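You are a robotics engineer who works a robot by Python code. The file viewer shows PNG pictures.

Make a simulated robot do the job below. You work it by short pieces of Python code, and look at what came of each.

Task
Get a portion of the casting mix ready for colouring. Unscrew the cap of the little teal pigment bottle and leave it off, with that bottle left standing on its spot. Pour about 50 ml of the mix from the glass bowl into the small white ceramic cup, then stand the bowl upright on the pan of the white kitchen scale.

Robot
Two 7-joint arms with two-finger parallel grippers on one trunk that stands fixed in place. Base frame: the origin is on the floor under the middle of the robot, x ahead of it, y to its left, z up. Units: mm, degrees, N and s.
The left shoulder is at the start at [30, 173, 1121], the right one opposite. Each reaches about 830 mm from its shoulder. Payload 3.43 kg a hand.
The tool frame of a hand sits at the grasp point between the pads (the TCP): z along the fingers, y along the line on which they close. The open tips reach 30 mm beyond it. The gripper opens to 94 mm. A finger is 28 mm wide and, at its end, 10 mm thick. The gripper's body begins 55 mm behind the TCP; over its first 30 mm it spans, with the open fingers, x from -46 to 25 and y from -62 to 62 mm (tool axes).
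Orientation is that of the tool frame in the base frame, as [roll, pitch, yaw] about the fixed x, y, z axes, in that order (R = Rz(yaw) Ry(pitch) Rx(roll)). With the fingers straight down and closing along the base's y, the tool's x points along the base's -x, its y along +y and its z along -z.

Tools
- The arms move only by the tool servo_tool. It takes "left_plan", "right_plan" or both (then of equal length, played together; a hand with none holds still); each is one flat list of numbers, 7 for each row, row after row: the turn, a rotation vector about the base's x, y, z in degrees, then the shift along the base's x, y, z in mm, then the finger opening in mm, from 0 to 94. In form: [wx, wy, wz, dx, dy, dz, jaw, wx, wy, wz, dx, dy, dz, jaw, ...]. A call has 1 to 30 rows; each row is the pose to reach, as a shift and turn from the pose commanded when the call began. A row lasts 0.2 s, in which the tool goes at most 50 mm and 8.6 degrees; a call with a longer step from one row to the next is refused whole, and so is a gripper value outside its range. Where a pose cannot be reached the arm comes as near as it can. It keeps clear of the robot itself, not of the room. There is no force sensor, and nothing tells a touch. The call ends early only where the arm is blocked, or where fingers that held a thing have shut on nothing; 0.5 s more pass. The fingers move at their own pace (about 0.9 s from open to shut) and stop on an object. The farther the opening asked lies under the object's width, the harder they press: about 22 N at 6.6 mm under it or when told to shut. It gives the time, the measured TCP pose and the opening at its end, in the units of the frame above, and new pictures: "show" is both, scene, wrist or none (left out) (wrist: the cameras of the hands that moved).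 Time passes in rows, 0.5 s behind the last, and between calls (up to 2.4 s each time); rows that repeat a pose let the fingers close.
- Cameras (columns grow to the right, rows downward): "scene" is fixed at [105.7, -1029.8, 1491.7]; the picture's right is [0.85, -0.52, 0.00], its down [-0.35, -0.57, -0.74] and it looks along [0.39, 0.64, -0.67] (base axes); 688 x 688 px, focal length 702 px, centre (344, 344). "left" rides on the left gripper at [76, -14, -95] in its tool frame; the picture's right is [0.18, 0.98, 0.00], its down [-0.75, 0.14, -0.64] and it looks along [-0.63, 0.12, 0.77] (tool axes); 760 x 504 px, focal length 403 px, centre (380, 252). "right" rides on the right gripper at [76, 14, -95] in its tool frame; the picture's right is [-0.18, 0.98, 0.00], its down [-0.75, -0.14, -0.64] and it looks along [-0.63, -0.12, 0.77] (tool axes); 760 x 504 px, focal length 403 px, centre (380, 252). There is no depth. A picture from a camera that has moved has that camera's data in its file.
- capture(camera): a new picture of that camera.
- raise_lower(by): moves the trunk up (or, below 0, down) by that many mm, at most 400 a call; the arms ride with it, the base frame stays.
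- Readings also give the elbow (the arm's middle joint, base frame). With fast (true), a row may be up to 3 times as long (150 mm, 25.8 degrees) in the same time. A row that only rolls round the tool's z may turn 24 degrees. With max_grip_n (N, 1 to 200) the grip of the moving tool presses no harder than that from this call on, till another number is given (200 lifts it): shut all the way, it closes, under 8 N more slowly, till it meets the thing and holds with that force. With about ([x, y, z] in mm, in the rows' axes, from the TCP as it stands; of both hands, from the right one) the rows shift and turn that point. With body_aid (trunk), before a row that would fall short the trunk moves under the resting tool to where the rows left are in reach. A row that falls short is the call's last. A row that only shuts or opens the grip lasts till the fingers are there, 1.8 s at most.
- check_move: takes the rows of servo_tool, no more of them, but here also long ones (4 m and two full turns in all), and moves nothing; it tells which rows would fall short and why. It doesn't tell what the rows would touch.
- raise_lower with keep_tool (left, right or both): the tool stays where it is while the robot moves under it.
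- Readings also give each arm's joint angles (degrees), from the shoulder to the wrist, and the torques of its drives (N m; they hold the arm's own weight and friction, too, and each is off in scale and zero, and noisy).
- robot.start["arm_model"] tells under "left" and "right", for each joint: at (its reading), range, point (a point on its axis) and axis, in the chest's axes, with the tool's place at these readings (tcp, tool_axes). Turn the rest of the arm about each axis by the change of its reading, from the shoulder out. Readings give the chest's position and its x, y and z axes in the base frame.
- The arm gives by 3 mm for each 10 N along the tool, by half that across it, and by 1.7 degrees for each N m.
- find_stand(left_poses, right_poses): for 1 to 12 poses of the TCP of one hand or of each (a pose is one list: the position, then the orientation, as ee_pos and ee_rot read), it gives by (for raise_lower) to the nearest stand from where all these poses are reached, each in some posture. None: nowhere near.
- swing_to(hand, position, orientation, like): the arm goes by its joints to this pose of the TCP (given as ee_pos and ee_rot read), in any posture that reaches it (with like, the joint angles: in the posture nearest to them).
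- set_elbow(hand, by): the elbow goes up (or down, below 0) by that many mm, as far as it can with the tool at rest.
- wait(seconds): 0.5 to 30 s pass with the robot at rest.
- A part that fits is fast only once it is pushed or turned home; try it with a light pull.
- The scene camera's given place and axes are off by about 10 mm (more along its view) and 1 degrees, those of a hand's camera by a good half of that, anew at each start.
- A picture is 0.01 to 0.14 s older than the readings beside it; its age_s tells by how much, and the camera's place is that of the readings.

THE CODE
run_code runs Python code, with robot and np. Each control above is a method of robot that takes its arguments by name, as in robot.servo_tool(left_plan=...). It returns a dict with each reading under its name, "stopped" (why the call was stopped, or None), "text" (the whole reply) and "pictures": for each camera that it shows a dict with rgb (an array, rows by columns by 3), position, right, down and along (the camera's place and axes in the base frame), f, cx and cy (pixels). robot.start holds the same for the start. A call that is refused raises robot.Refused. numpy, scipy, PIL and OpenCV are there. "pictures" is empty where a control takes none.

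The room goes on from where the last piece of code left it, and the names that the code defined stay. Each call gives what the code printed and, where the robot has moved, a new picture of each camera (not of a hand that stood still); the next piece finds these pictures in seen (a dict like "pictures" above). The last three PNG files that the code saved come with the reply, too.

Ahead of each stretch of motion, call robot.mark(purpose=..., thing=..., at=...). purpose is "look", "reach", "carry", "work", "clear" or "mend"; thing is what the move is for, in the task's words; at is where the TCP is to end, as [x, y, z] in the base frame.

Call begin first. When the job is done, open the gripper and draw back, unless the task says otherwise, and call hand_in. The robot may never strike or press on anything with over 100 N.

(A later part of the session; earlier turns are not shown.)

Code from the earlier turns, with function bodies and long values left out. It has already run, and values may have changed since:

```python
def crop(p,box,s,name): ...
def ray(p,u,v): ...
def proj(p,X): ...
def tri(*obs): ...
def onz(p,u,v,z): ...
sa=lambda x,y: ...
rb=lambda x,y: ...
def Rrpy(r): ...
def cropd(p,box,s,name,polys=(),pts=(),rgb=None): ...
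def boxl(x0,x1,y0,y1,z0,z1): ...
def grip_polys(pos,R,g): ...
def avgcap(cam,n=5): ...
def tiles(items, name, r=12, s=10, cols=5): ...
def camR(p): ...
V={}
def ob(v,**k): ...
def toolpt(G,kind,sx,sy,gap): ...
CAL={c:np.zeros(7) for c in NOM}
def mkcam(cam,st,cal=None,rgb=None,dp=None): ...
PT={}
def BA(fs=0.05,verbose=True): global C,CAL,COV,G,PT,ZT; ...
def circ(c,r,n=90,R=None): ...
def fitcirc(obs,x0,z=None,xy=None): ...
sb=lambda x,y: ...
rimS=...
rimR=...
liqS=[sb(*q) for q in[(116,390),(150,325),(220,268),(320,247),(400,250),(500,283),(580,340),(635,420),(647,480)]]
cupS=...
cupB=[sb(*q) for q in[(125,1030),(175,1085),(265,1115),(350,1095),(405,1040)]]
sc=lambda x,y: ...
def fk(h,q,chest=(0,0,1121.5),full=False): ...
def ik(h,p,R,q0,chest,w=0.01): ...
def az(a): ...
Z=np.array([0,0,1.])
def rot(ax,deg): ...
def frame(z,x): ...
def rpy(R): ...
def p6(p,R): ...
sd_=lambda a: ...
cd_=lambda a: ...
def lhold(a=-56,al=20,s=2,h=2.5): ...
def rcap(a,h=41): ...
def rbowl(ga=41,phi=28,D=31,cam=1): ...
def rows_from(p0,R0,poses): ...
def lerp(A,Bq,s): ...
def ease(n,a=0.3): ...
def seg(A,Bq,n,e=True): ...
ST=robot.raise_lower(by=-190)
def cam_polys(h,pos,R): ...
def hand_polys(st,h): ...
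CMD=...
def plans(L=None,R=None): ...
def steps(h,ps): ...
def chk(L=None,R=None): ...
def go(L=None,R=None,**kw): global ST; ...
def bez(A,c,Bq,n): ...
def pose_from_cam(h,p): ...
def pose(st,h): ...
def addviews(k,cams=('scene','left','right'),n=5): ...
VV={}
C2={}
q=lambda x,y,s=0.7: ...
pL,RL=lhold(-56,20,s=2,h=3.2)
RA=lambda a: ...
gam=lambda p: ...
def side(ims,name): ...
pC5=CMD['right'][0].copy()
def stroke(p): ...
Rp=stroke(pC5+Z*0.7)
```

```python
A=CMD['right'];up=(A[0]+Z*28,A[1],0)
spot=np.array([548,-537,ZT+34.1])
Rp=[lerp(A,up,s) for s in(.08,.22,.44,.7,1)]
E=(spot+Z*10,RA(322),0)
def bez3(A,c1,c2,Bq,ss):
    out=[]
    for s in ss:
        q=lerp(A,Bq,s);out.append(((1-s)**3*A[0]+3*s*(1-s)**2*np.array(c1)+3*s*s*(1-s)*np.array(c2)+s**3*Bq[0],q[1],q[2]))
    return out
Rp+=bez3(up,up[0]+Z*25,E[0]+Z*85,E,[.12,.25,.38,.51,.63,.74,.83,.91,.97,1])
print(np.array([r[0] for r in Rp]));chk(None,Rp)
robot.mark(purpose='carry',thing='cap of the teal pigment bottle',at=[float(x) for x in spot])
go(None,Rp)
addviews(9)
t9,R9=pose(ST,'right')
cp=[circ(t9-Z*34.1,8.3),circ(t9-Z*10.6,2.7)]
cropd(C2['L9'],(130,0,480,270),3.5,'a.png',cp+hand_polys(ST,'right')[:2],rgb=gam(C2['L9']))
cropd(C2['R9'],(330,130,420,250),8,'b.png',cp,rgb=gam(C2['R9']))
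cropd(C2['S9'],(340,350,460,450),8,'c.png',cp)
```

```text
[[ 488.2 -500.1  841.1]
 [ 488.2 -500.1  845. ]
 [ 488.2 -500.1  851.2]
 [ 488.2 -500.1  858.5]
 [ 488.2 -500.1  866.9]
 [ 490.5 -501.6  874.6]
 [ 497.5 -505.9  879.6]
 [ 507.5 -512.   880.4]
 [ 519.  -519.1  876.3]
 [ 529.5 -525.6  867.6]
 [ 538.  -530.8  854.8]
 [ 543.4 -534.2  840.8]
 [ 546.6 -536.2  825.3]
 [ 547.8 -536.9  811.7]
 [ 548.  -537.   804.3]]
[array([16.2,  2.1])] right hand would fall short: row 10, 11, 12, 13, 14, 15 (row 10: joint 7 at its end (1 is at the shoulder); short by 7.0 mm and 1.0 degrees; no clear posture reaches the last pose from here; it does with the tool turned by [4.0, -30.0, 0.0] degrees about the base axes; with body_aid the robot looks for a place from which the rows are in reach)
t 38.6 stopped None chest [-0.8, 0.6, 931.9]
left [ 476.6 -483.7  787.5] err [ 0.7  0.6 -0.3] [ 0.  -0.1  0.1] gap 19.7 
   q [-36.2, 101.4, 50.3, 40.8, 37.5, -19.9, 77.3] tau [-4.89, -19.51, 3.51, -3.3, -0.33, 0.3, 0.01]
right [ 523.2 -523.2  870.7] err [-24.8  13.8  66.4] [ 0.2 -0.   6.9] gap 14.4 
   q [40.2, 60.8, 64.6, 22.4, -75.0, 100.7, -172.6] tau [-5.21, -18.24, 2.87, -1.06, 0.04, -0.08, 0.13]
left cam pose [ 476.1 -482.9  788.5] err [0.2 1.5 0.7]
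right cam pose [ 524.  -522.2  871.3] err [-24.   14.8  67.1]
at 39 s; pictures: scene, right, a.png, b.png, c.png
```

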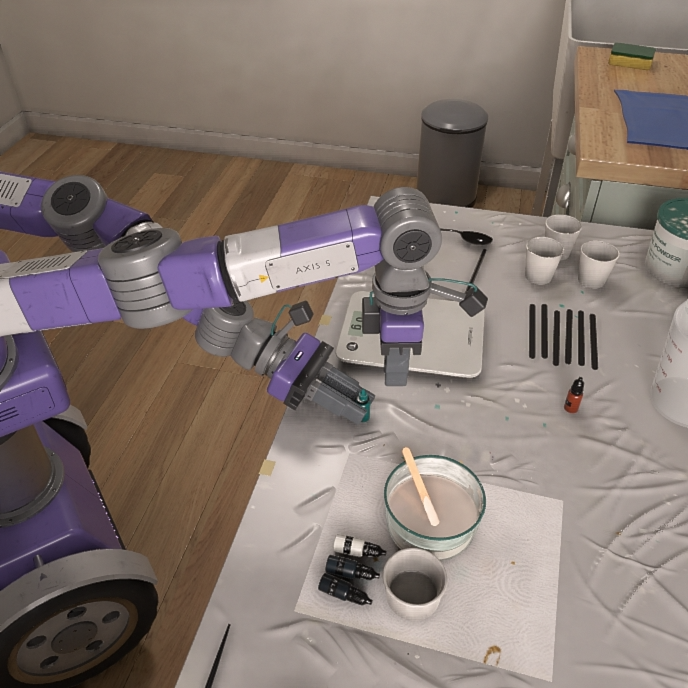

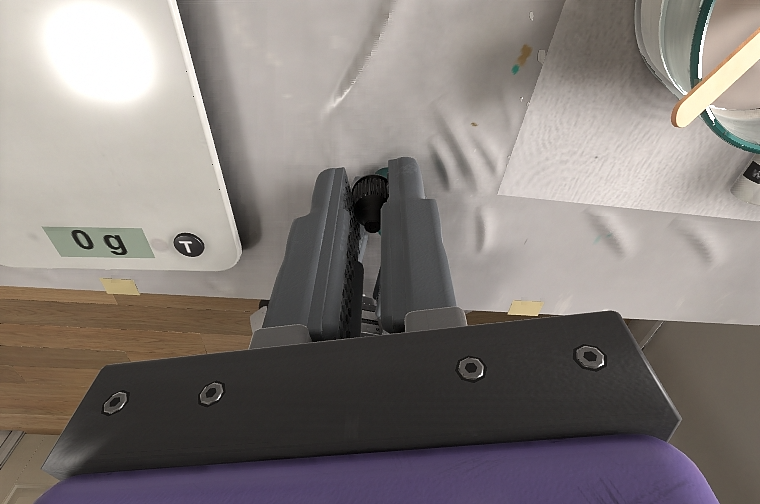

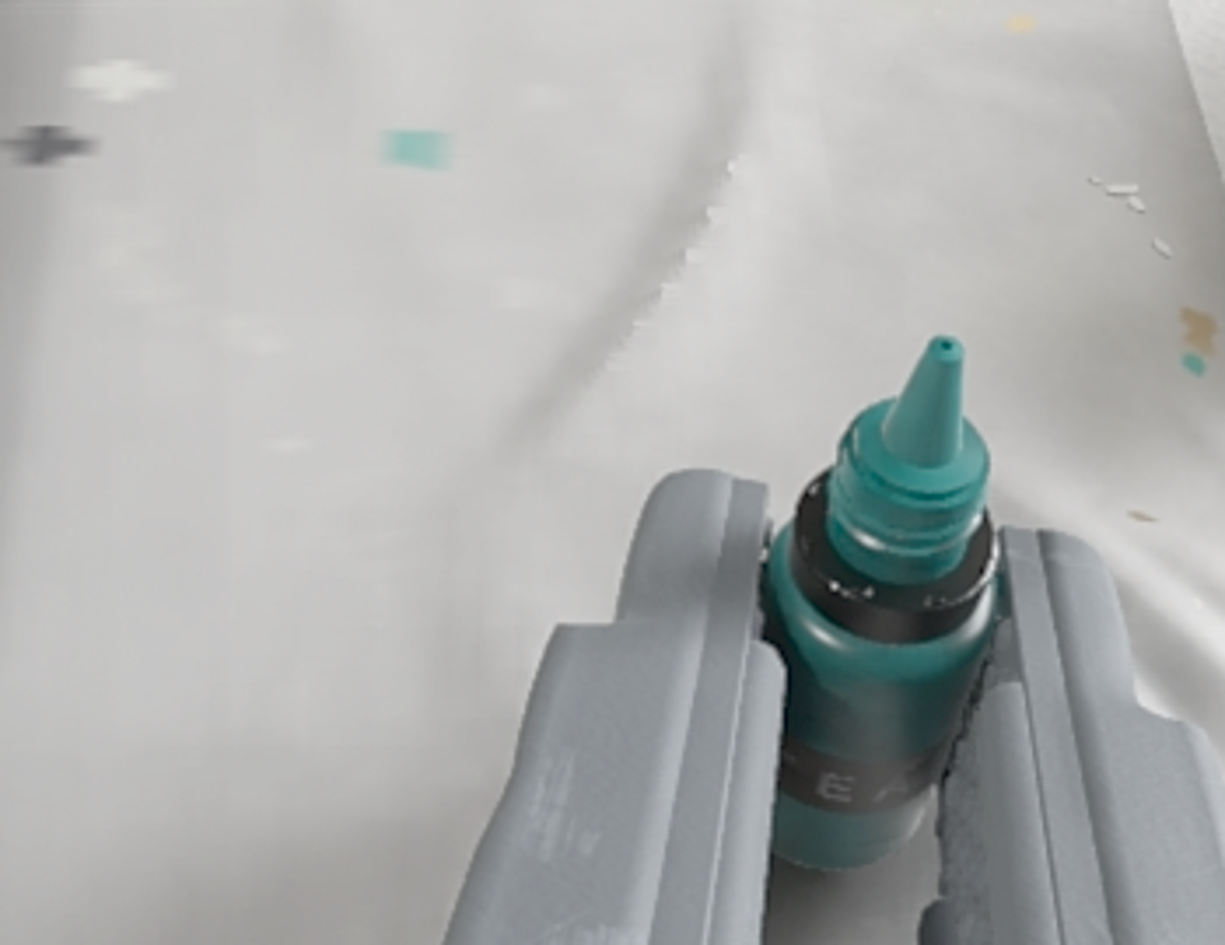

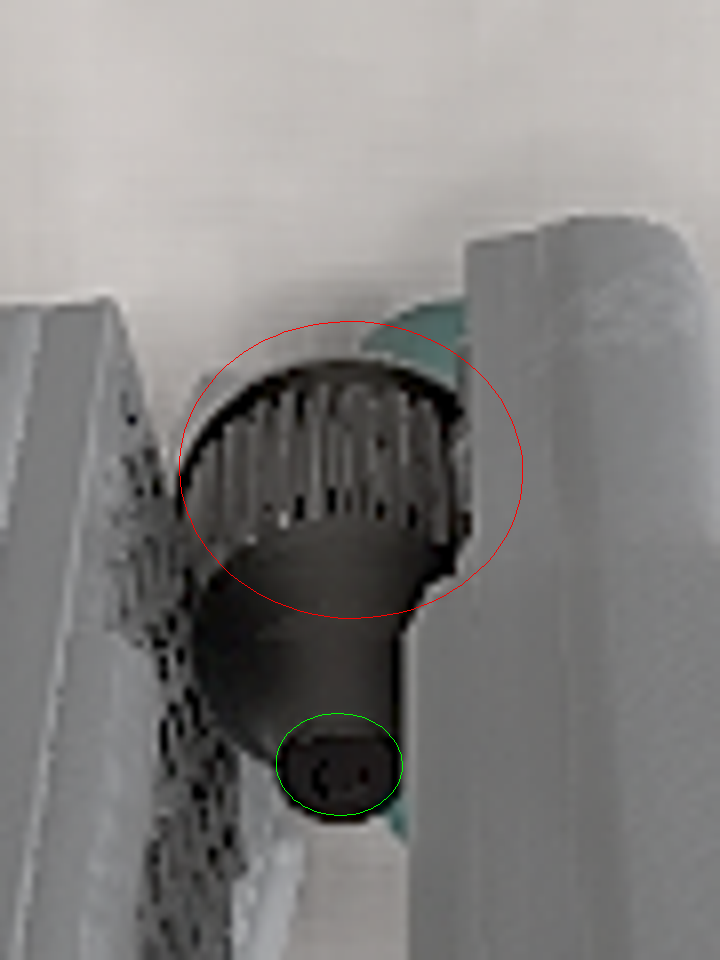

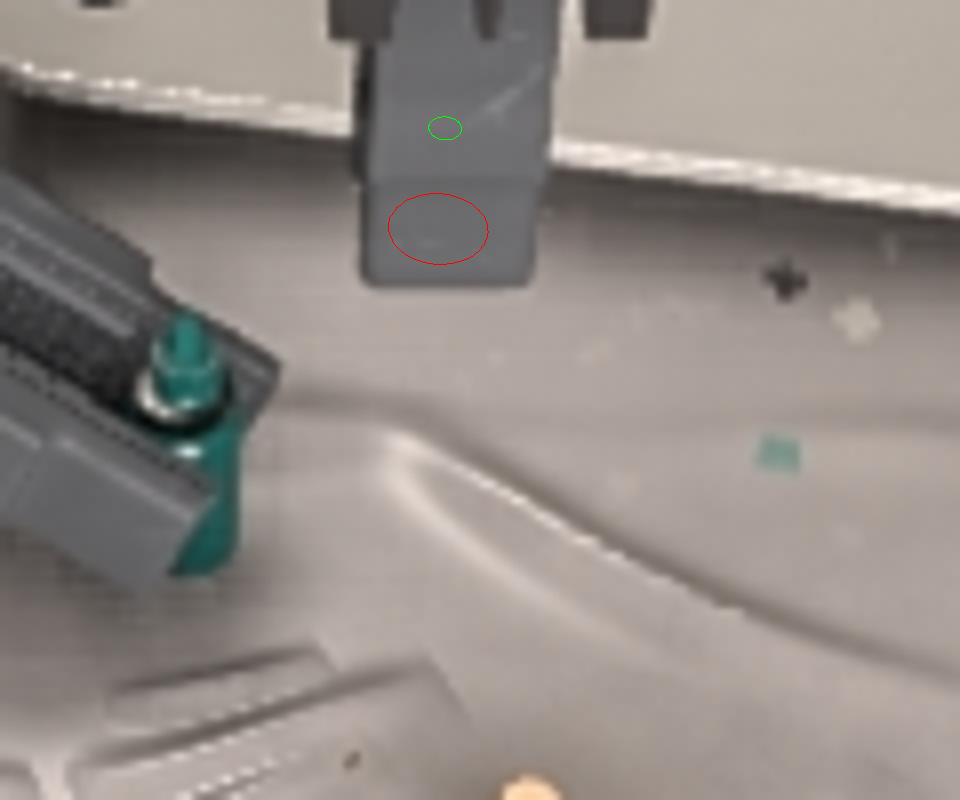

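```python
print(ST['text'])
qL=lambda x,y:(470+x/4.5,y/4.5);qR=lambda x,y:(x/5,90+y/5)
rimR2=[qR(*q) for q in[(10,220),(100,218),(200,236),(350,285),(500,358),(620,432),(800,630),(845,730),(855,820),(830,900),(760,968),(650,1015),(520,1025),(350,995),(200,935),(50,855)]]
bowl,e=fitcirc([(C['S0'],rimS),(C['R0'],rimR),(C['R2'],rimR2)],[450,-690,820,56]);print('rim',bowl,e)
liqR2=[qR(*q) for q in[(45,245),(20,310),(25,400),(70,510),(150,620),(270,720),(400,790),(530,828),(650,840),(760,828),(825,800)]]
print('liq',fitcirc([(C['S0'],liqS),(C['R2'],liqR2)],[450,-690,790,52]),fitcirc([(C['S0'],liqS),(C['R2'],liqR2)],[450,-690,790,52],xy=bowl[:2]))
liqL=[qL(*q) for q in[(185,5),(240,60),(330,115),(430,160),(540,190),(650,200)]]
print('liq3',fitcirc([(C['S0'],liqS),(C['R2'],liqR2),(C['L2'],liqL)],[450,-690,790,52],xy=bowl[:2]))
floorL=[qL(*q) for q in[(80,40),(110,115),(180,190),(280,255),(400,300),(500,316),(580,308)]]
floorR=[qR(*q) for q in[(380,84),(500,98),(650,150),(790,245),(890,350),(950,460),(962,530)]]
print('floor',fitcirc([(C['L2'],floorL),(C['R2'],floorR)],[450,-690,765,52],xy=bowl[:2]))
baseL=[qL(*q) for q in[(66,40),(95,120),(170,200),(270,272),(390,320),(500,338),(590,325)]]
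baseR=[qR(*q) for q in[(380,62),(500,76),(650,128),(800,228),(905,340),(968,455),(982,530)]]
print('base',fitcirc([(C['L2'],baseL),(C['R2'],baseR)],[450,-690,765,52],xy=bowl[:2]))
cupL=[qL(*q) for q in[(975,2),(1040,42),(1120,78),(1200,97),(1255,92),(1284,50),(1270,5)]]
cup,e=fitcirc([(C['S0'],cupS),(C['L2'],cupL)],[390,-750,805,33]);print('cup',cup,e)
print('cup base',fitcirc([(C['S0'],cupB)],[380,-770,790,30],z=ZT+.5))
sl=tri((C['S0'],*sb(393,541)),(C['R0'],*rb(279,522)),(C['R2'],*qR(362,530)));print('stick',sl,PT['stick'])
scale_c=np.array([onz(C['S0'],*sc(*q),779) for q in[(165,100),(828,170),(803,535),(68,445)]]);print(scale_c,scale_c.mean(0))
print('cup dir',np.degrees(np.arctan2(*(cup[:2]-bowl[:2])[::-1])),np.linalg.norm(cup[:2]-bowl[:2]))
cropd(C2['S9'],(330,340,500,470),6,'a.png',[circ([510,-540,ZT],8),circ([520,-525,ZT],8)])
CMD['right']=(np.array([523.6,-522.7,871.]),RA(328.9),0)
for sp,a in(([510,-540],311),([510,-540],300),([510,-540],240)):
    chk(None,seg(CMD['right'],(np.r_[sp,794],RA(a),0),8))
for cam in(1,-1):
  for phi in(28,34):
    print('cam',cam,phi)
    pg,Rg=rbowl(41,phi,31,cam);lip=bowl[:3]-az(41)*57
    Ps=[(pg+Z*45,Rg),(pg,Rg)]
    for th in(0,20,42):
        T=rot(az(41-90),th);Ps.append((np.r_[cup[:2],cup[2]+28 if th else 862]+az(41)*15+T@(pg-lip),T@Rg))
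    for yw in(0,20): 
        T=rot(Z,yw);Ps.append((np.array([652,-412,bowl[2]+19])+T@(pg-bowl[:3]),T@Rg))
    q=np.array([55,50,60,50,-60,60,-150 if cam<0 else 30.])
    for P in Ps:
        q,e=ik('right',*P,q,(0,0,931.5));pts=fk('right',q,(0,0,931.5),True)[2];print(P[0],q,round(e,1),np.linalg.norm(pts[5]-pts[1]).round(),pts[3])
```

```text
time_s: 38.6
left_ee_pos: [476.6, -483.7, 787.5]
left_ee_rot: [-179.8, -70.0, -56.1]
left_finger_gap: 19.7
left_joint angles: [-36.2, 101.4, 50.3, 40.8, 37.5, -19.9, 77.3]
left_joint torques: [-4.89, -19.51, 3.51, -3.3, -0.33, 0.3, 0.01]
left_elbow: [264.7, -48.5, 921.2]
right_ee_pos: [523.2, -523.2, 870.7]
right_ee_rot: [-179.8, 0.1, -31.1]
right_finger_gap: 14.4
right_joint angles: [40.2, 60.8, 64.6, 22.4, -75.0, 100.7, -172.6]
right_joint torques: [-5.21, -18.24, 2.87, -1.06, 0.04, -0.08, 0.13]
right_elbow: [271.1, -376.1, 1010.4]
right hand out of reach, approached as far as the arm can: row 10 (row 10: joint 7 at its end (1 is at the shoulder); short by 7.0 mm and 1.0 degrees)
right joints allow a turn about the tool's z of: [340.0, 0.0]
trunk travel left (down, up): [-48.0, 362.0]
chest position: [-0.8, 0.6, 931.9]
chest axes: [[1.0, 0.0, 0.0001], [0.0, 1.0, -0.0001], [-0.0001, 0.0001, 1.0]]
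rim [ 465.  -690.7  819.8   57.6] 0.5749062995524781
liq (array([ 464.9, -691.2,  787. ,   53.5]), np.float64(0.6504842862486279)) (array([ 465. , -690.7,  787.5,   53.2]), np.float64(0.7351447908296854))
liq3 (array([ 465. , -690.7,  786.2,   54.1]), np.float64(0.7853984056392614))
floor (array([ 465. , -690.7,  764.4,   50.5]), np.float64(0.3611034489997202))
base (array([ 465. , -690.7,  762.7,   52.4]), np.float64(0.6952467775809911))
cup [ 390.9 -754.6  802.6   34.3] 0.5386883794600357
cup base (array([ 392.2, -756. ,  760.7,   29.6]), np.float64(0.08255652569694451))
stick (array([ 457.3, -707.3,  784.7]), array([0.4, 1.1, 0.9])) [ 473.  -620.4  828.3]
[[ 618.3 -268.9  779. ]
 [ 782.7 -413.9  779. ]
 [ 667.4 -539.4  779. ]
 [ 504.8 -394.4  779. ]] [ 643.3 -404.2  779. ]
cup dir -139.2306505992253 97.86635885449539
[array([12.8,  2.9])] every row is in reach
[array([12.8,  4.6])] every row is in reach
[array([12.8, 14.2])] every row is in reach
cam 1 28
[ 506.6 -652.3  866.9] [ 60.4  48.1  51.7  50.5 -67.8  61.2  29.9] 0.0 591.0 [ 180.1 -436.5 1047.4]
[ 506.6 -652.3  821.9] [ 61.9  50.5  50.   54.4 -70.   56.1  33.3] 0.0 584.0 [ 177.8 -443.9 1032.4]
[ 486.8 -669.   864.1] [ 64.   47.4  52.7  51.8 -66.7  60.   27.8] 0.0 589.0 [ 165.6 -443.8 1048.5]
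[ 481.1 -674.   871.4] [ 74.8  50.5  65.9  51.2 -53.8  56.1  21.2] 0.0 590.0 [ 128.9 -465.8 1031.1]
[ 463.7 -689.   908.1] [ 81.6  56.3  80.5  43.2 -40.2  60.6  12.3] 0.0 603.0 [ 104.1 -480.6 1004.6]
[ 693.5 -373.6  840.9] [ 17.2  69.1  44.5  25.6 -82.6  73.8  51.5] 0.0 620.0 [ 333.6 -268.6  994.2]
[ 677.9 -361.7  840.9] [ 29.7  59.4  49.9  52.2 -80.5  64.7  43.8] 0.0 588.0 [ 294.7 -335.2 1026.2]
cam 1 34
[ 504.3 -649.7  866.5] [ 64.5  43.7  50.6  62.2 -72.   51.6  38.7] 0.0 568.0 [ 157.6 -439.6 1065.9]
[ 504.3 -649.7  821.5] [ 65.1  46.5  48.1  65.1 -75.6  46.9  42.9] 0.0 561.0 [ 159.4 -446.2 1050. ]
[ 484.5 -666.4  863.7] [ 68.3  43.1  51.8  63.3 -70.8  50.2  36.3] 0.0 565.0 [ 143.4 -445.6 1066.6]
[ 478.9 -671.3  871. ] [ 80.3  47.3  66.1  62.8 -57.7  45.1  28.7] 0.0 566.0 [ 103.6 -468.1 1045.3]
[ 461.7 -686.3  907.8] [ 89.2  55.1  83.1  57.2 -43.9  48.4  18.7] 0.0 579.0 [  69.  -485.6 1010.5]
[ 691.2 -371.   840.5] [ 23.3  64.3  47.9  43.9 -92.6  70.3  64.7] 0.0 602.0 [ 316.8 -302.8 1010. ]
[ 674.9 -360.1  840.5] [ 34.4  57.5  53.4  63.1 -90.5  60.5  53.6] 0.0 566.0 [ 279.8 -355.  1030.4]
cam -1 28
[ 506.6 -652.3  866.9] [  60.4   48.1   51.7   50.5  -67.8   61.2 -150.1] 0.0 591.0 [ 180.1 -436.5 1047.4]
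[ 506.6 -652.3  821.9] [  61.9   50.5   50.    54.4  -70.    56.1 -146.7] 0.0 584.0 [ 177.8 -443.9 1032.4]
[ 486.8 -669.   864.1] [  64.    47.4   52.7   51.8  -66.7   60.  -152.2] 0.0 589.0 [ 165.6 -443.8 1048.5]
[ 481.1 -674.   871.4] [  74.8   50.5   65.9   51.2  -53.8   56.1 -158.8] 0.0 590.0 [ 128.9 -465.8 1031.1]
[ 463.7 -689.   908.1] [  81.6   56.3   80.5   43.2  -40.2   60.6 -167.7] 0.0 603.0 [ 104.1 -480.6 1004.6]
[ 693.5 -373.6  840.9] [  17.2   69.1   44.5   25.6  -82.6   73.8 -128.5] 0.0 620.0 [ 333.6 -268.6  994.2]
[ 677.9 -361.7  840.9] [  29.7   59.4   49.9   52.2  -80.5   64.7 -136.2] 0.0 588.0 [ 294.7 -335.2 1026.2]
cam -1 34
[ 504.3 -649.7  866.5] [  64.5   43.7   50.6   62.2  -72.    51.6 -141.3] 0.0 568.0 [ 157.6 -439.6 1065.9]
[ 504.3 -649.7  821.5] [  65.1   46.5   48.1   65.1  -75.6   46.9 -137.1] 0.0 561.0 [ 159.4 -446.2 1050. ]
[ 484.5 -666.4  863.7] [  68.3   43.1   51.8   63.3  -70.8   50.2 -143.7] 0.0 565.0 [ 143.4 -445.6 1066.6]
[ 478.9 -671.3  871. ] [  80.3   47.3   66.1   62.8  -57.7   45.1 -151.3] 0.0 566.0 [ 103.6 -468.1 1045.3]
[ 461.7 -686.3  907.8] [  89.2   55.1   83.1   57.2  -43.9   48.4 -161.3] 0.0 579.0 [  69.  -485.6 1010.5]
[ 691.2 -371.   840.5] [  23.3   64.3   47.9   43.9  -92.6   70.3 -115.3] 0.0 602.0 [ 316.8 -302.8 1010. ]
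[ 674.9 -360.1  840.5] [  34.4   57.5   53.4   63.1  -90.5   60.5 -126.4] 0.0 566.0 [ 279.8 -355.  1030.4]
at 39 s; pictures: scene, a.png
```

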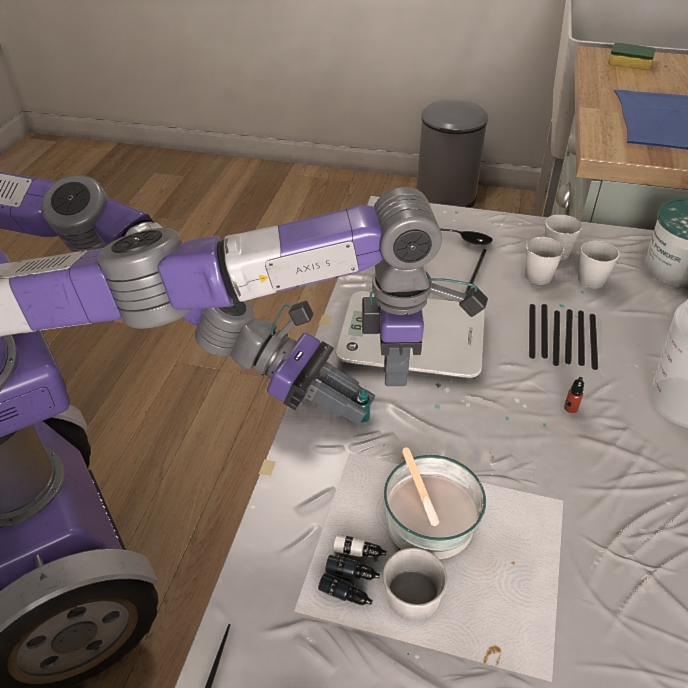

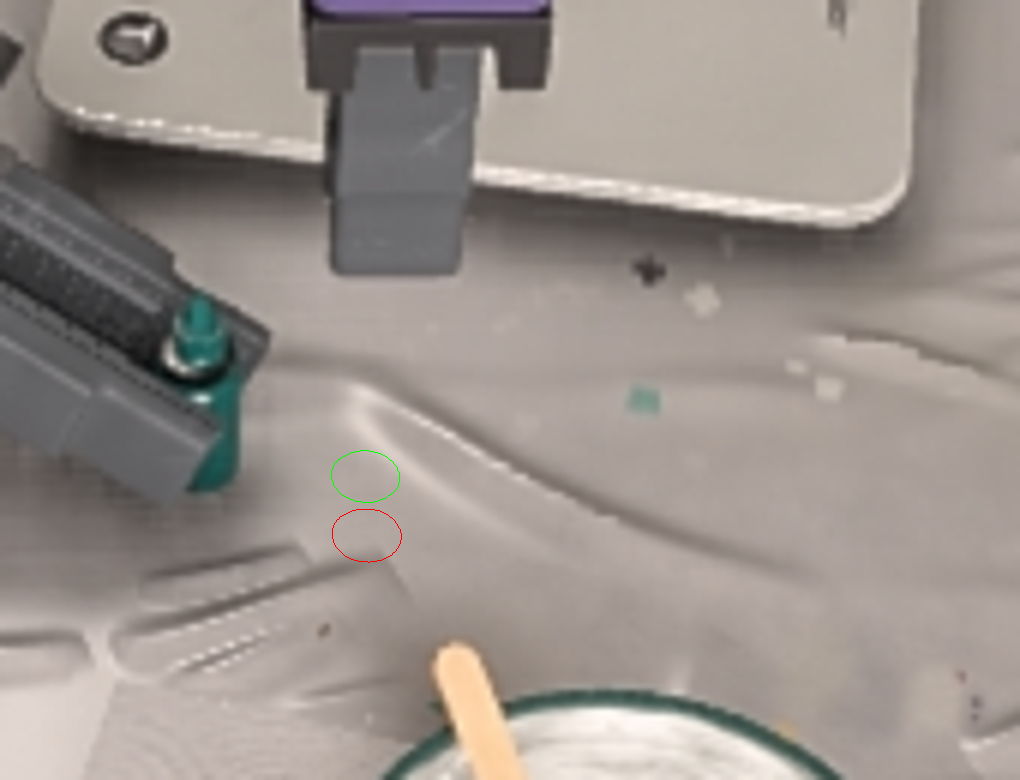

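```python
def cgo(L=None,R=None,**kw):
    t=robot.check_move(**plans(L,R))['text']
    if 'every row is in reach' not in t: raise RuntimeError(t)
    go(L,R,**kw)
spot=np.array([514,-534,ZT+33.3])
robot.mark(purpose='carry',thing='cap of the teal pigment bottle',at=[float(x) for x in spot])
cgo(None,seg(CMD['right'],(spot+Z*9,RA(309),0),7))
addviews(10)
t9,R9=pose(ST,'right')
cp=[circ(t9-Z*33.3,8.3),circ(t9-Z*10,2.7),circ([*t9[:2],ZT],8.3)]
cropd(C2['L10'],(280,30,450,210),6,'a.png',cp+hand_polys(ST,'right')[:2],rgb=gam(C2['L10']))
cropd(C2['R10'],(330,130,420,250),8,'b.png',cp,rgb=gam(C2['R10']))
```

```text
t 40.2 stopped None chest [-0.7, 0.5, 931.9]
left [ 476.7 -483.7  787.5] err [ 0.8  0.6 -0.3] [ 0.1 -0.1  0.2] gap 19.7 
   q [-36.2, 101.3, 50.3, 40.9, 37.5, -19.9, 77.3] tau [-4.93, -19.73, 3.33, -3.16, -0.21, 0.39, -0.03]
right [ 514.5 -534.3  803. ] err [ 0.5 -0.3  0.5] [-0.2 -0.2 -0.4] gap 14.4 
   q [50.6, 61.7, 63.3, 39.4, -71.8, 90.7, -145.7] tau [-4.93, -18.13, 5.06, -1.86, 0.03, -0.06, 0.07]
left cam pose [ 476.1 -483.   788.5] err [0.2 1.4 0.7]
right cam pose [ 514.2 -534.4  803.8] err [ 0.2 -0.4  1.3]
at 40 s; pictures: scene, right, a.png, b.png
```

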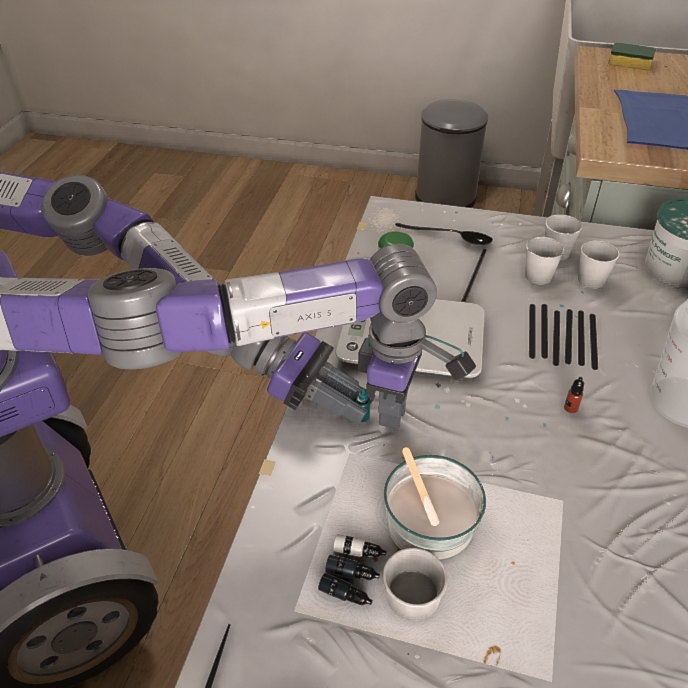

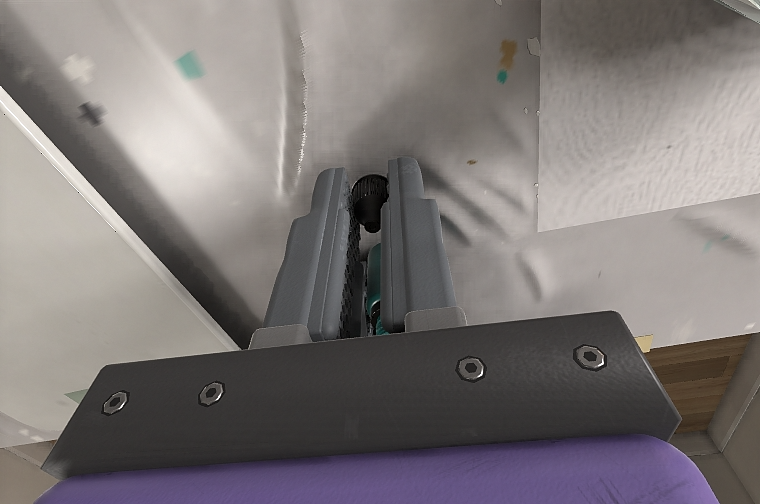

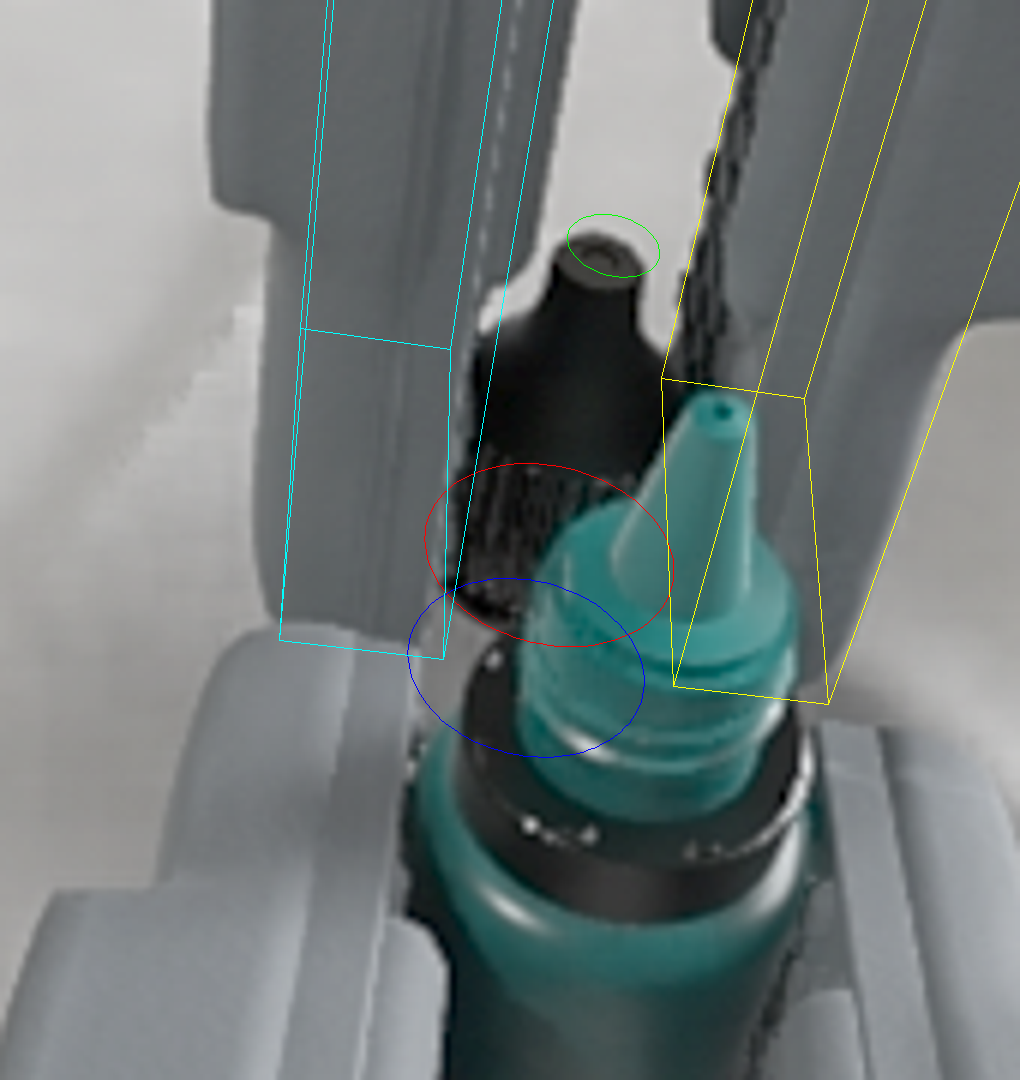

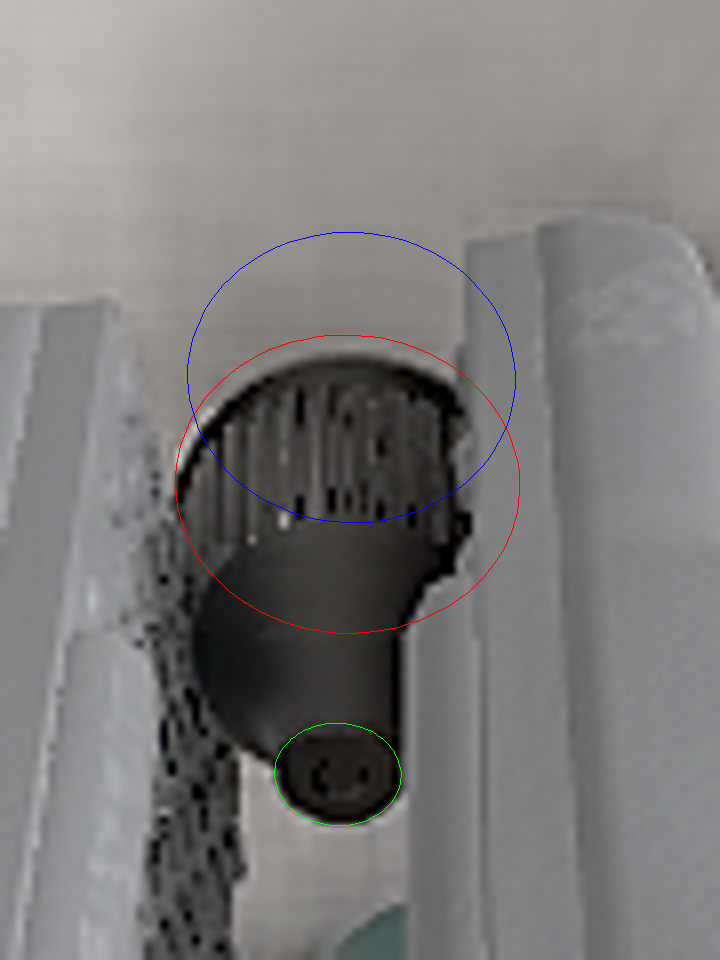

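```python
def rbowl(ga=40,phi=30,D=31,lean=5,s0=-1.5):
    e=az(ga+90);z=-e*sd_(phi)-Z*cd_(phi);T=rot(e,lean);R=T@frame(z,-e)
    corner=bowl[:3]+az(ga)*(bowl[3]-1.1)+T@(-Z*D+e*s0)
    return corner-R@[-14,0,30],R
pg,Rg=rbowl();print(pg,Rg@Z*100)
A=CMD['right'];dn=(A[0]-Z*10.8,A[1],0)
R1=[lerp(A,dn,s) for s in(.4,.75,.93,1)]
op=(dn[0],dn[1],28);up=(dn[0]+Z*32,dn[1],28)
pre=(pg+Z*52+az(40)*4,Rg,28)
R2a=[op,op]+[lerp(op,up,s) for s in(.15,.5,1)]
R2b=bez3(up,up[0]+Z*50,pre[0]+Z*15+[5,50,0],pre,[.13,.26,.39,.52,.64,.75,.85,.93,.98,1])
Lo=(CMD['left'][0],RL,44);Lb=(Lo[0]-az(-56)*32+Z*6,RL,44);Le=(np.array([392,-255,835.]),rot(Z,6)@RL,60)
L2a=[Lo,Lo]+[lerp(Lo,Lb,s) for s in(.15,.5,1)]
L2b=bez3(Lb,Lb[0]-az(-56)*65+Z*15,Le[0]+[5,-60,-5],Le,[.12,.25,.38,.51,.64,.75,.85,.93,.98,1])
print(np.array([np.r_[r[0],r[0]+r[1]@[-14,0,30],r[0]+r[1]@[-46,0,-80]] for r in R2b]))
chk([CMD['left']]*4+L2a+L2b,R1+R2a+R2b)
lip=bowl[:3]-az(40)*57.6
Ps=[(pg,Rg,28)]
for th in(0,10,20,30,40,48):
    T=rot(az(40-90),th);Ps.append((np.r_[cup[:2],cup[2]+28 if th>15 else 862]+az(40)*15+T@(pg-lip),T@Rg,0))
Ps+=Ps[-2:0:-2]
for dz in(40,0):
    T=rot(Z,20);Ps.append((np.array([652,-412,bowl[2]+19+dz])+T@(pg-bowl[:3]),T@Rg,0))
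chk(None,R1[-1:]+R2a[-1:]+R2b+Ps)
```

```text
[ 507.6 -653.2  821.8] [ 26.4 -43.2 -86.3]
[[ 514.1 -537.2  841.4  506.3 -528.2  810.5  482.2 -496.9  918.1]
 [ 514.2 -546.1  855.7  507.4 -538.9  824.1  479.5 -501.5  928.7]
 [ 514.3 -559.5  866.5  508.6 -554.3  834.3  476.9 -510.9  935.5]
 [ 514.2 -576.4  874.   509.6 -573.1  841.4  474.2 -524.   938.7]
 [ 513.8 -594.1  878.   510.3 -592.7  845.2  471.6 -538.5  938.4]
 [ 513.3 -611.3  879.3  510.7 -611.6  846.3  469.1 -553.   935.5]
 [ 512.5 -627.3  878.5  510.8 -629.1  845.5  466.6 -566.7  930.7]
 [ 511.6 -639.9  876.5  510.6 -642.9  843.5  464.4 -577.6  925.5]
 [ 510.9 -647.6  874.6  510.4 -651.4  841.7  463.  -584.3  921.6]
 [ 510.6 -650.7  873.8  510.3 -654.7  840.9  462.4 -586.9  919.9]]
[array([30.4,  0.8]), array([18.5,  4. ])] every row is in reach
[array([362.5,  20. ])] every row is in reach
at 40 s; pictures: scene
```

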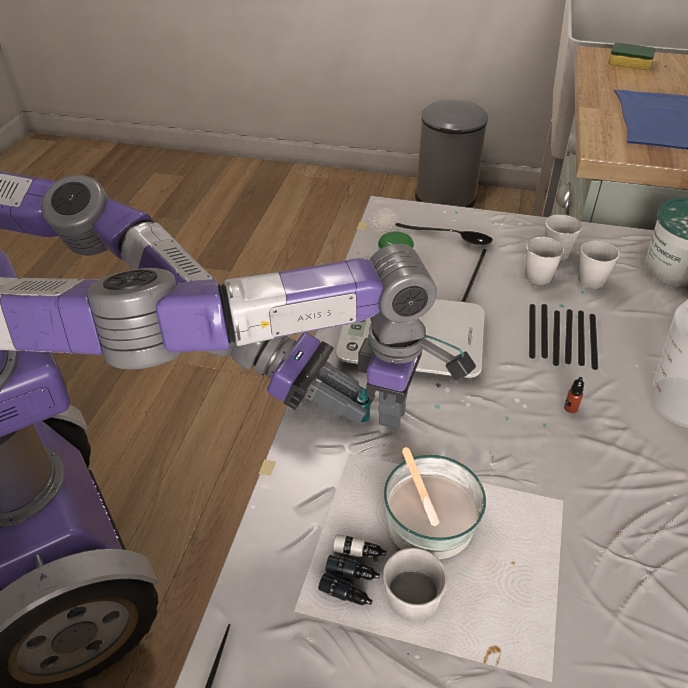

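```python
fl=lambda p:[float(x) for x in p]
robot.mark(purpose='carry',thing='cap of the teal pigment bottle',at=fl(dn[0]))
cgo(None,R1)
robot.mark(purpose='clear',thing='teal pigment bottle and its cap',at=fl(up[0]))
cgo(L2a,R2a)
robot.mark(purpose='reach',thing='glass bowl',at=fl(pg))
cgo(L2b,R2b)
addviews(11)
bw=[circ(bowl[:3],bowl[3]),circ([*bowl[:2],786],53.5),circ(cup[:3],cup[3])]
cropd(C2['R11'],(300,0,760,330),3,'a.png',bw)
```

```text
t 41.2 stopped None chest [-0.7, 0.6, 931.9]
left [ 476.7 -483.6  787.5] err [ 0.8  0.7 -0.3] [ 0.  -0.1  0.1] gap 19.7 
   q [-36.2, 101.4, 50.3, 40.9, 37.5, -19.9, 77.4] tau [-4.89, -19.83, 3.3, -3.36, -0.23, 0.38, -0.02]
right [ 515.3 -534.4  793.1] err [ 1.3 -0.4  1.4] [-0.2 -0.3 -0.2] gap 14.4 
   q [50.9, 62.4, 62.9, 39.8, -71.9, 89.6, -145.6] tau [-5.26, -17.81, 4.64, -1.59, -0.04, -0.02, 0.11]
t 43.3 stopped None chest [-0.7, 0.3, 931.9]
left [ 457.6 -457.9  794. ] err [-0.4 -0.1  0.2] [ 0.  -0.1  0.2] gap 44.3 
   q [-28.0, 97.3, 53.5, 59.5, 26.1, -29.5, 85.1] tau [-5.27, -17.99, 4.8, -2.69, -0.3, 0.28, -0.07]
right [ 514.2 -533.9  823.5] err [ 0.2  0.1 -0.2] [-0.1 -0.1 -0.2] gap 28.2 
   q [48.6, 60.4, 62.5, 36.3, -70.7, 93.1, -147.4] tau [-5.5, -17.77, 4.42, -2.18, -0.05, 0.1, 0.03]
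t 45.9 stopped None chest [-0.7, 0.5, 931.5]
left [ 392.  -254.7  834.7] err [ 0.   0.3 -0.3] [-0.1 -0.3 -0.1] gap 60.5 
   q [1.9, 78.2, 57.5, 120.9, 17.1, -60.0, 97.0] tau [-4.8, -12.32, 6.23, -1.43, -0.89, 0.01, -0.02]
right [ 511.8 -651.1  873.4] err [ 1.2 -0.4 -0.4] [-0.2 -0.1 -0.1] gap 28.2 
   q [61.8, 52.3, 64.9, 51.5, -86.5, 68.3, -144.9] tau [-4.27, -18.04, 5.81, -2.62, -0.43, -0.38, 0.07]
left cam pose [ 392.1 -254.1  835.2] err [0.1 0.9 0.2]
right cam pose [ 512.2 -650.8  873. ] err [ 1.6 -0.1 -0.7]
at 46 s; pictures: scene, right, left, a.png
```

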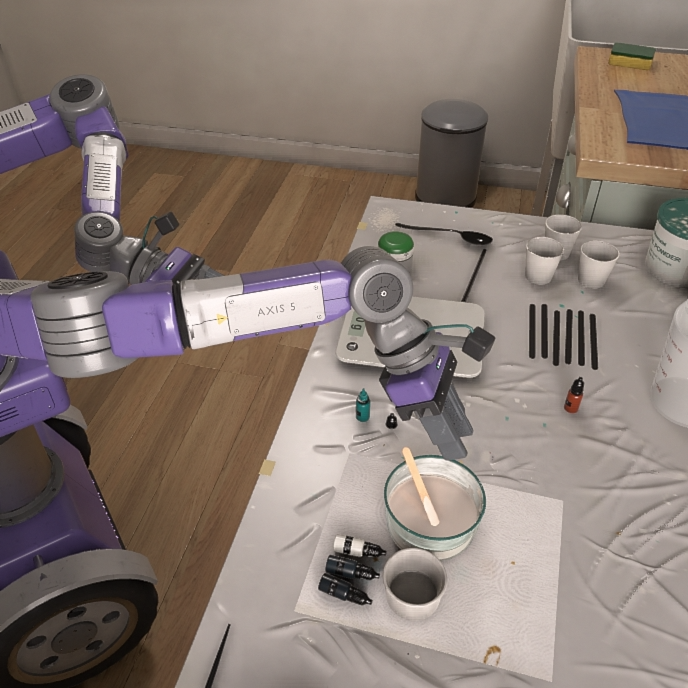

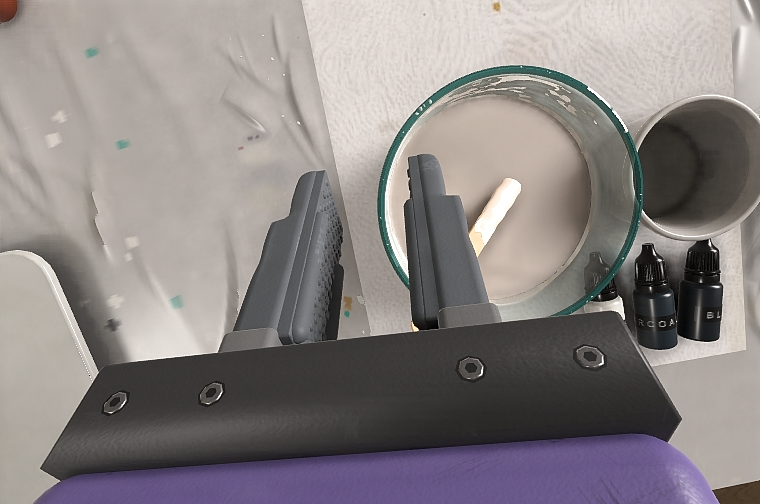

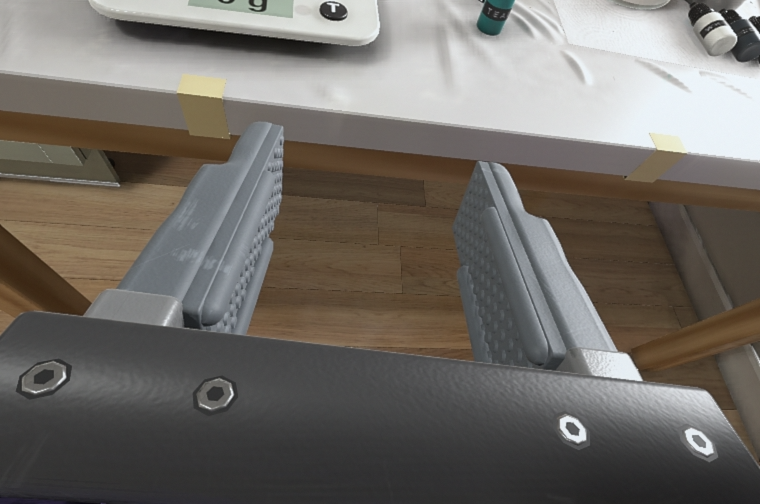

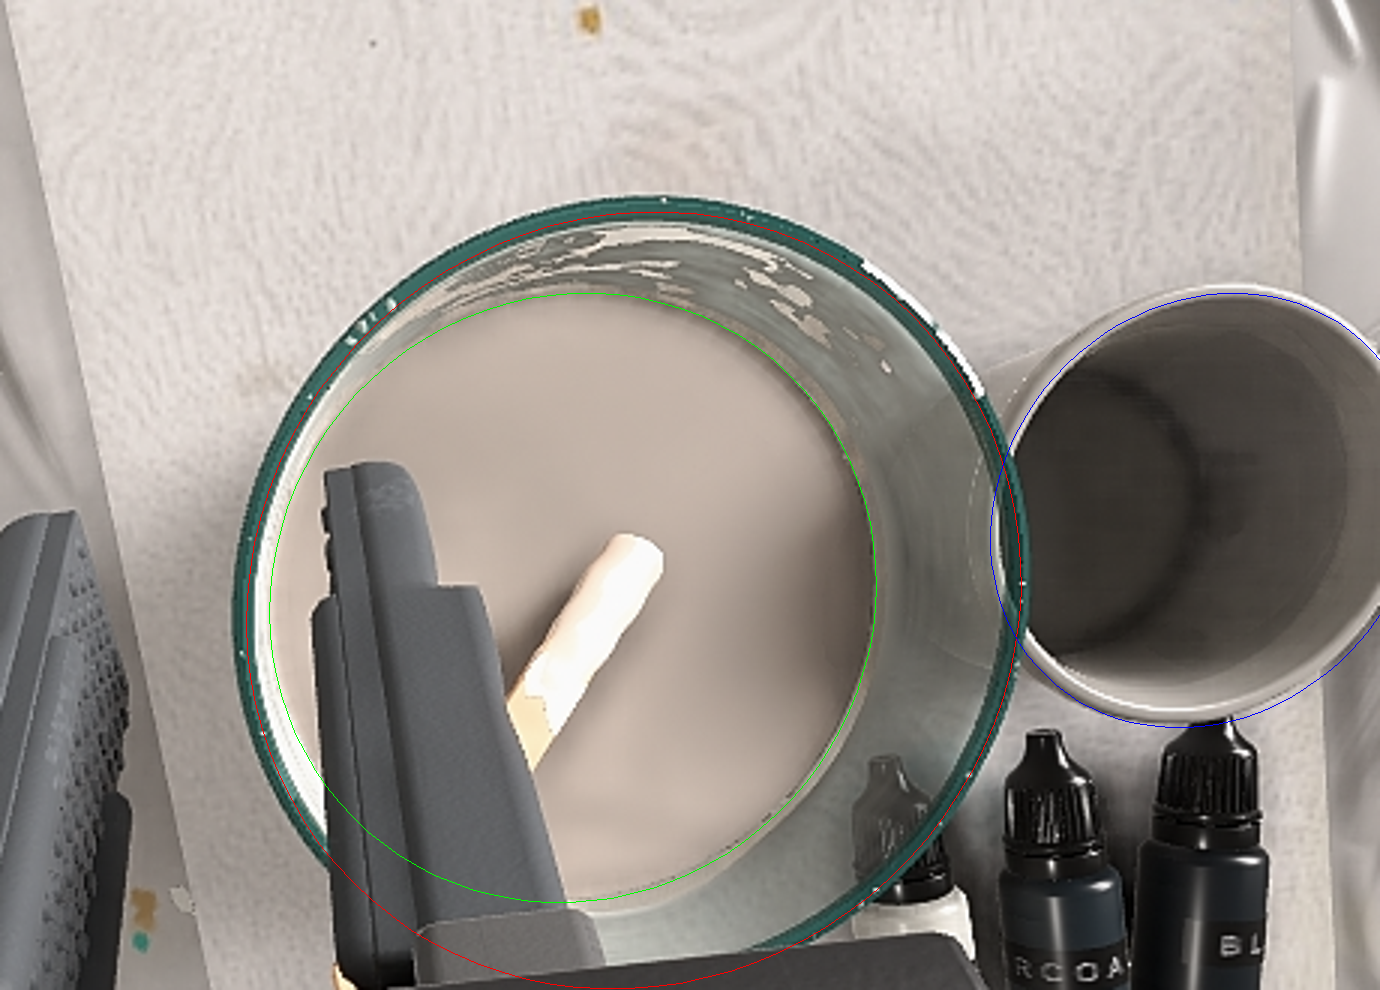

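```python
V['R11']=VV['R11'];V['R10']=VV['R10']
q3=lambda x,y,s=0.7:(300+x/3,y/3,s)
ob('R11',t_sp4=(177,302,1),t_sp5=(113,324,1),t_sp6=q3(141,942),t_sp7=(123.5,144.5,1),t_sp8=q3(590,21))
ob('S0',t_sp8=sa(852,772))
ob('R10',t_sp4=(190,65,1.5),t_sp5=(92,114,1.5),t_sp6=(502.5,77,1),t_tow1=(538.5,231.5,1))
BA(verbose=False);print(ZT,CAL,PT['d2'],PT['d3'],PT['btn'])
S11=mkcam('scene',ST,rgb=avgcap('scene',12)['rgb'])
cropd(C['R11'],(615,80,760,255),7,'a.png',rgb=gam(C['R11']))
cropd(S11,(378,540,452,628),14,'b.png')
cropd(C['L2'],(620,0,760,90),9,'c.png',rgb=gam(C['L2']))
```

```text
760.075668333513 {'scene': array([ 22.1,  -6.1, -16.9,  -0.6,   0.3,   0.3,  -0. ]), 'left': array([ 1.5,  2.1, 10.5, -0.3,  0.1, -0.1, -0. ]), 'right': array([ 2.2,  0.3, -7.1, -0.1,  0.2, -0.8, -0. ])} [ 568.3 -375.3  779.3] [ 608.4 -331.   778.9] [ 542.8 -386.4  780.1]
at 46 s; pictures: a.png, b.png, c.png
```

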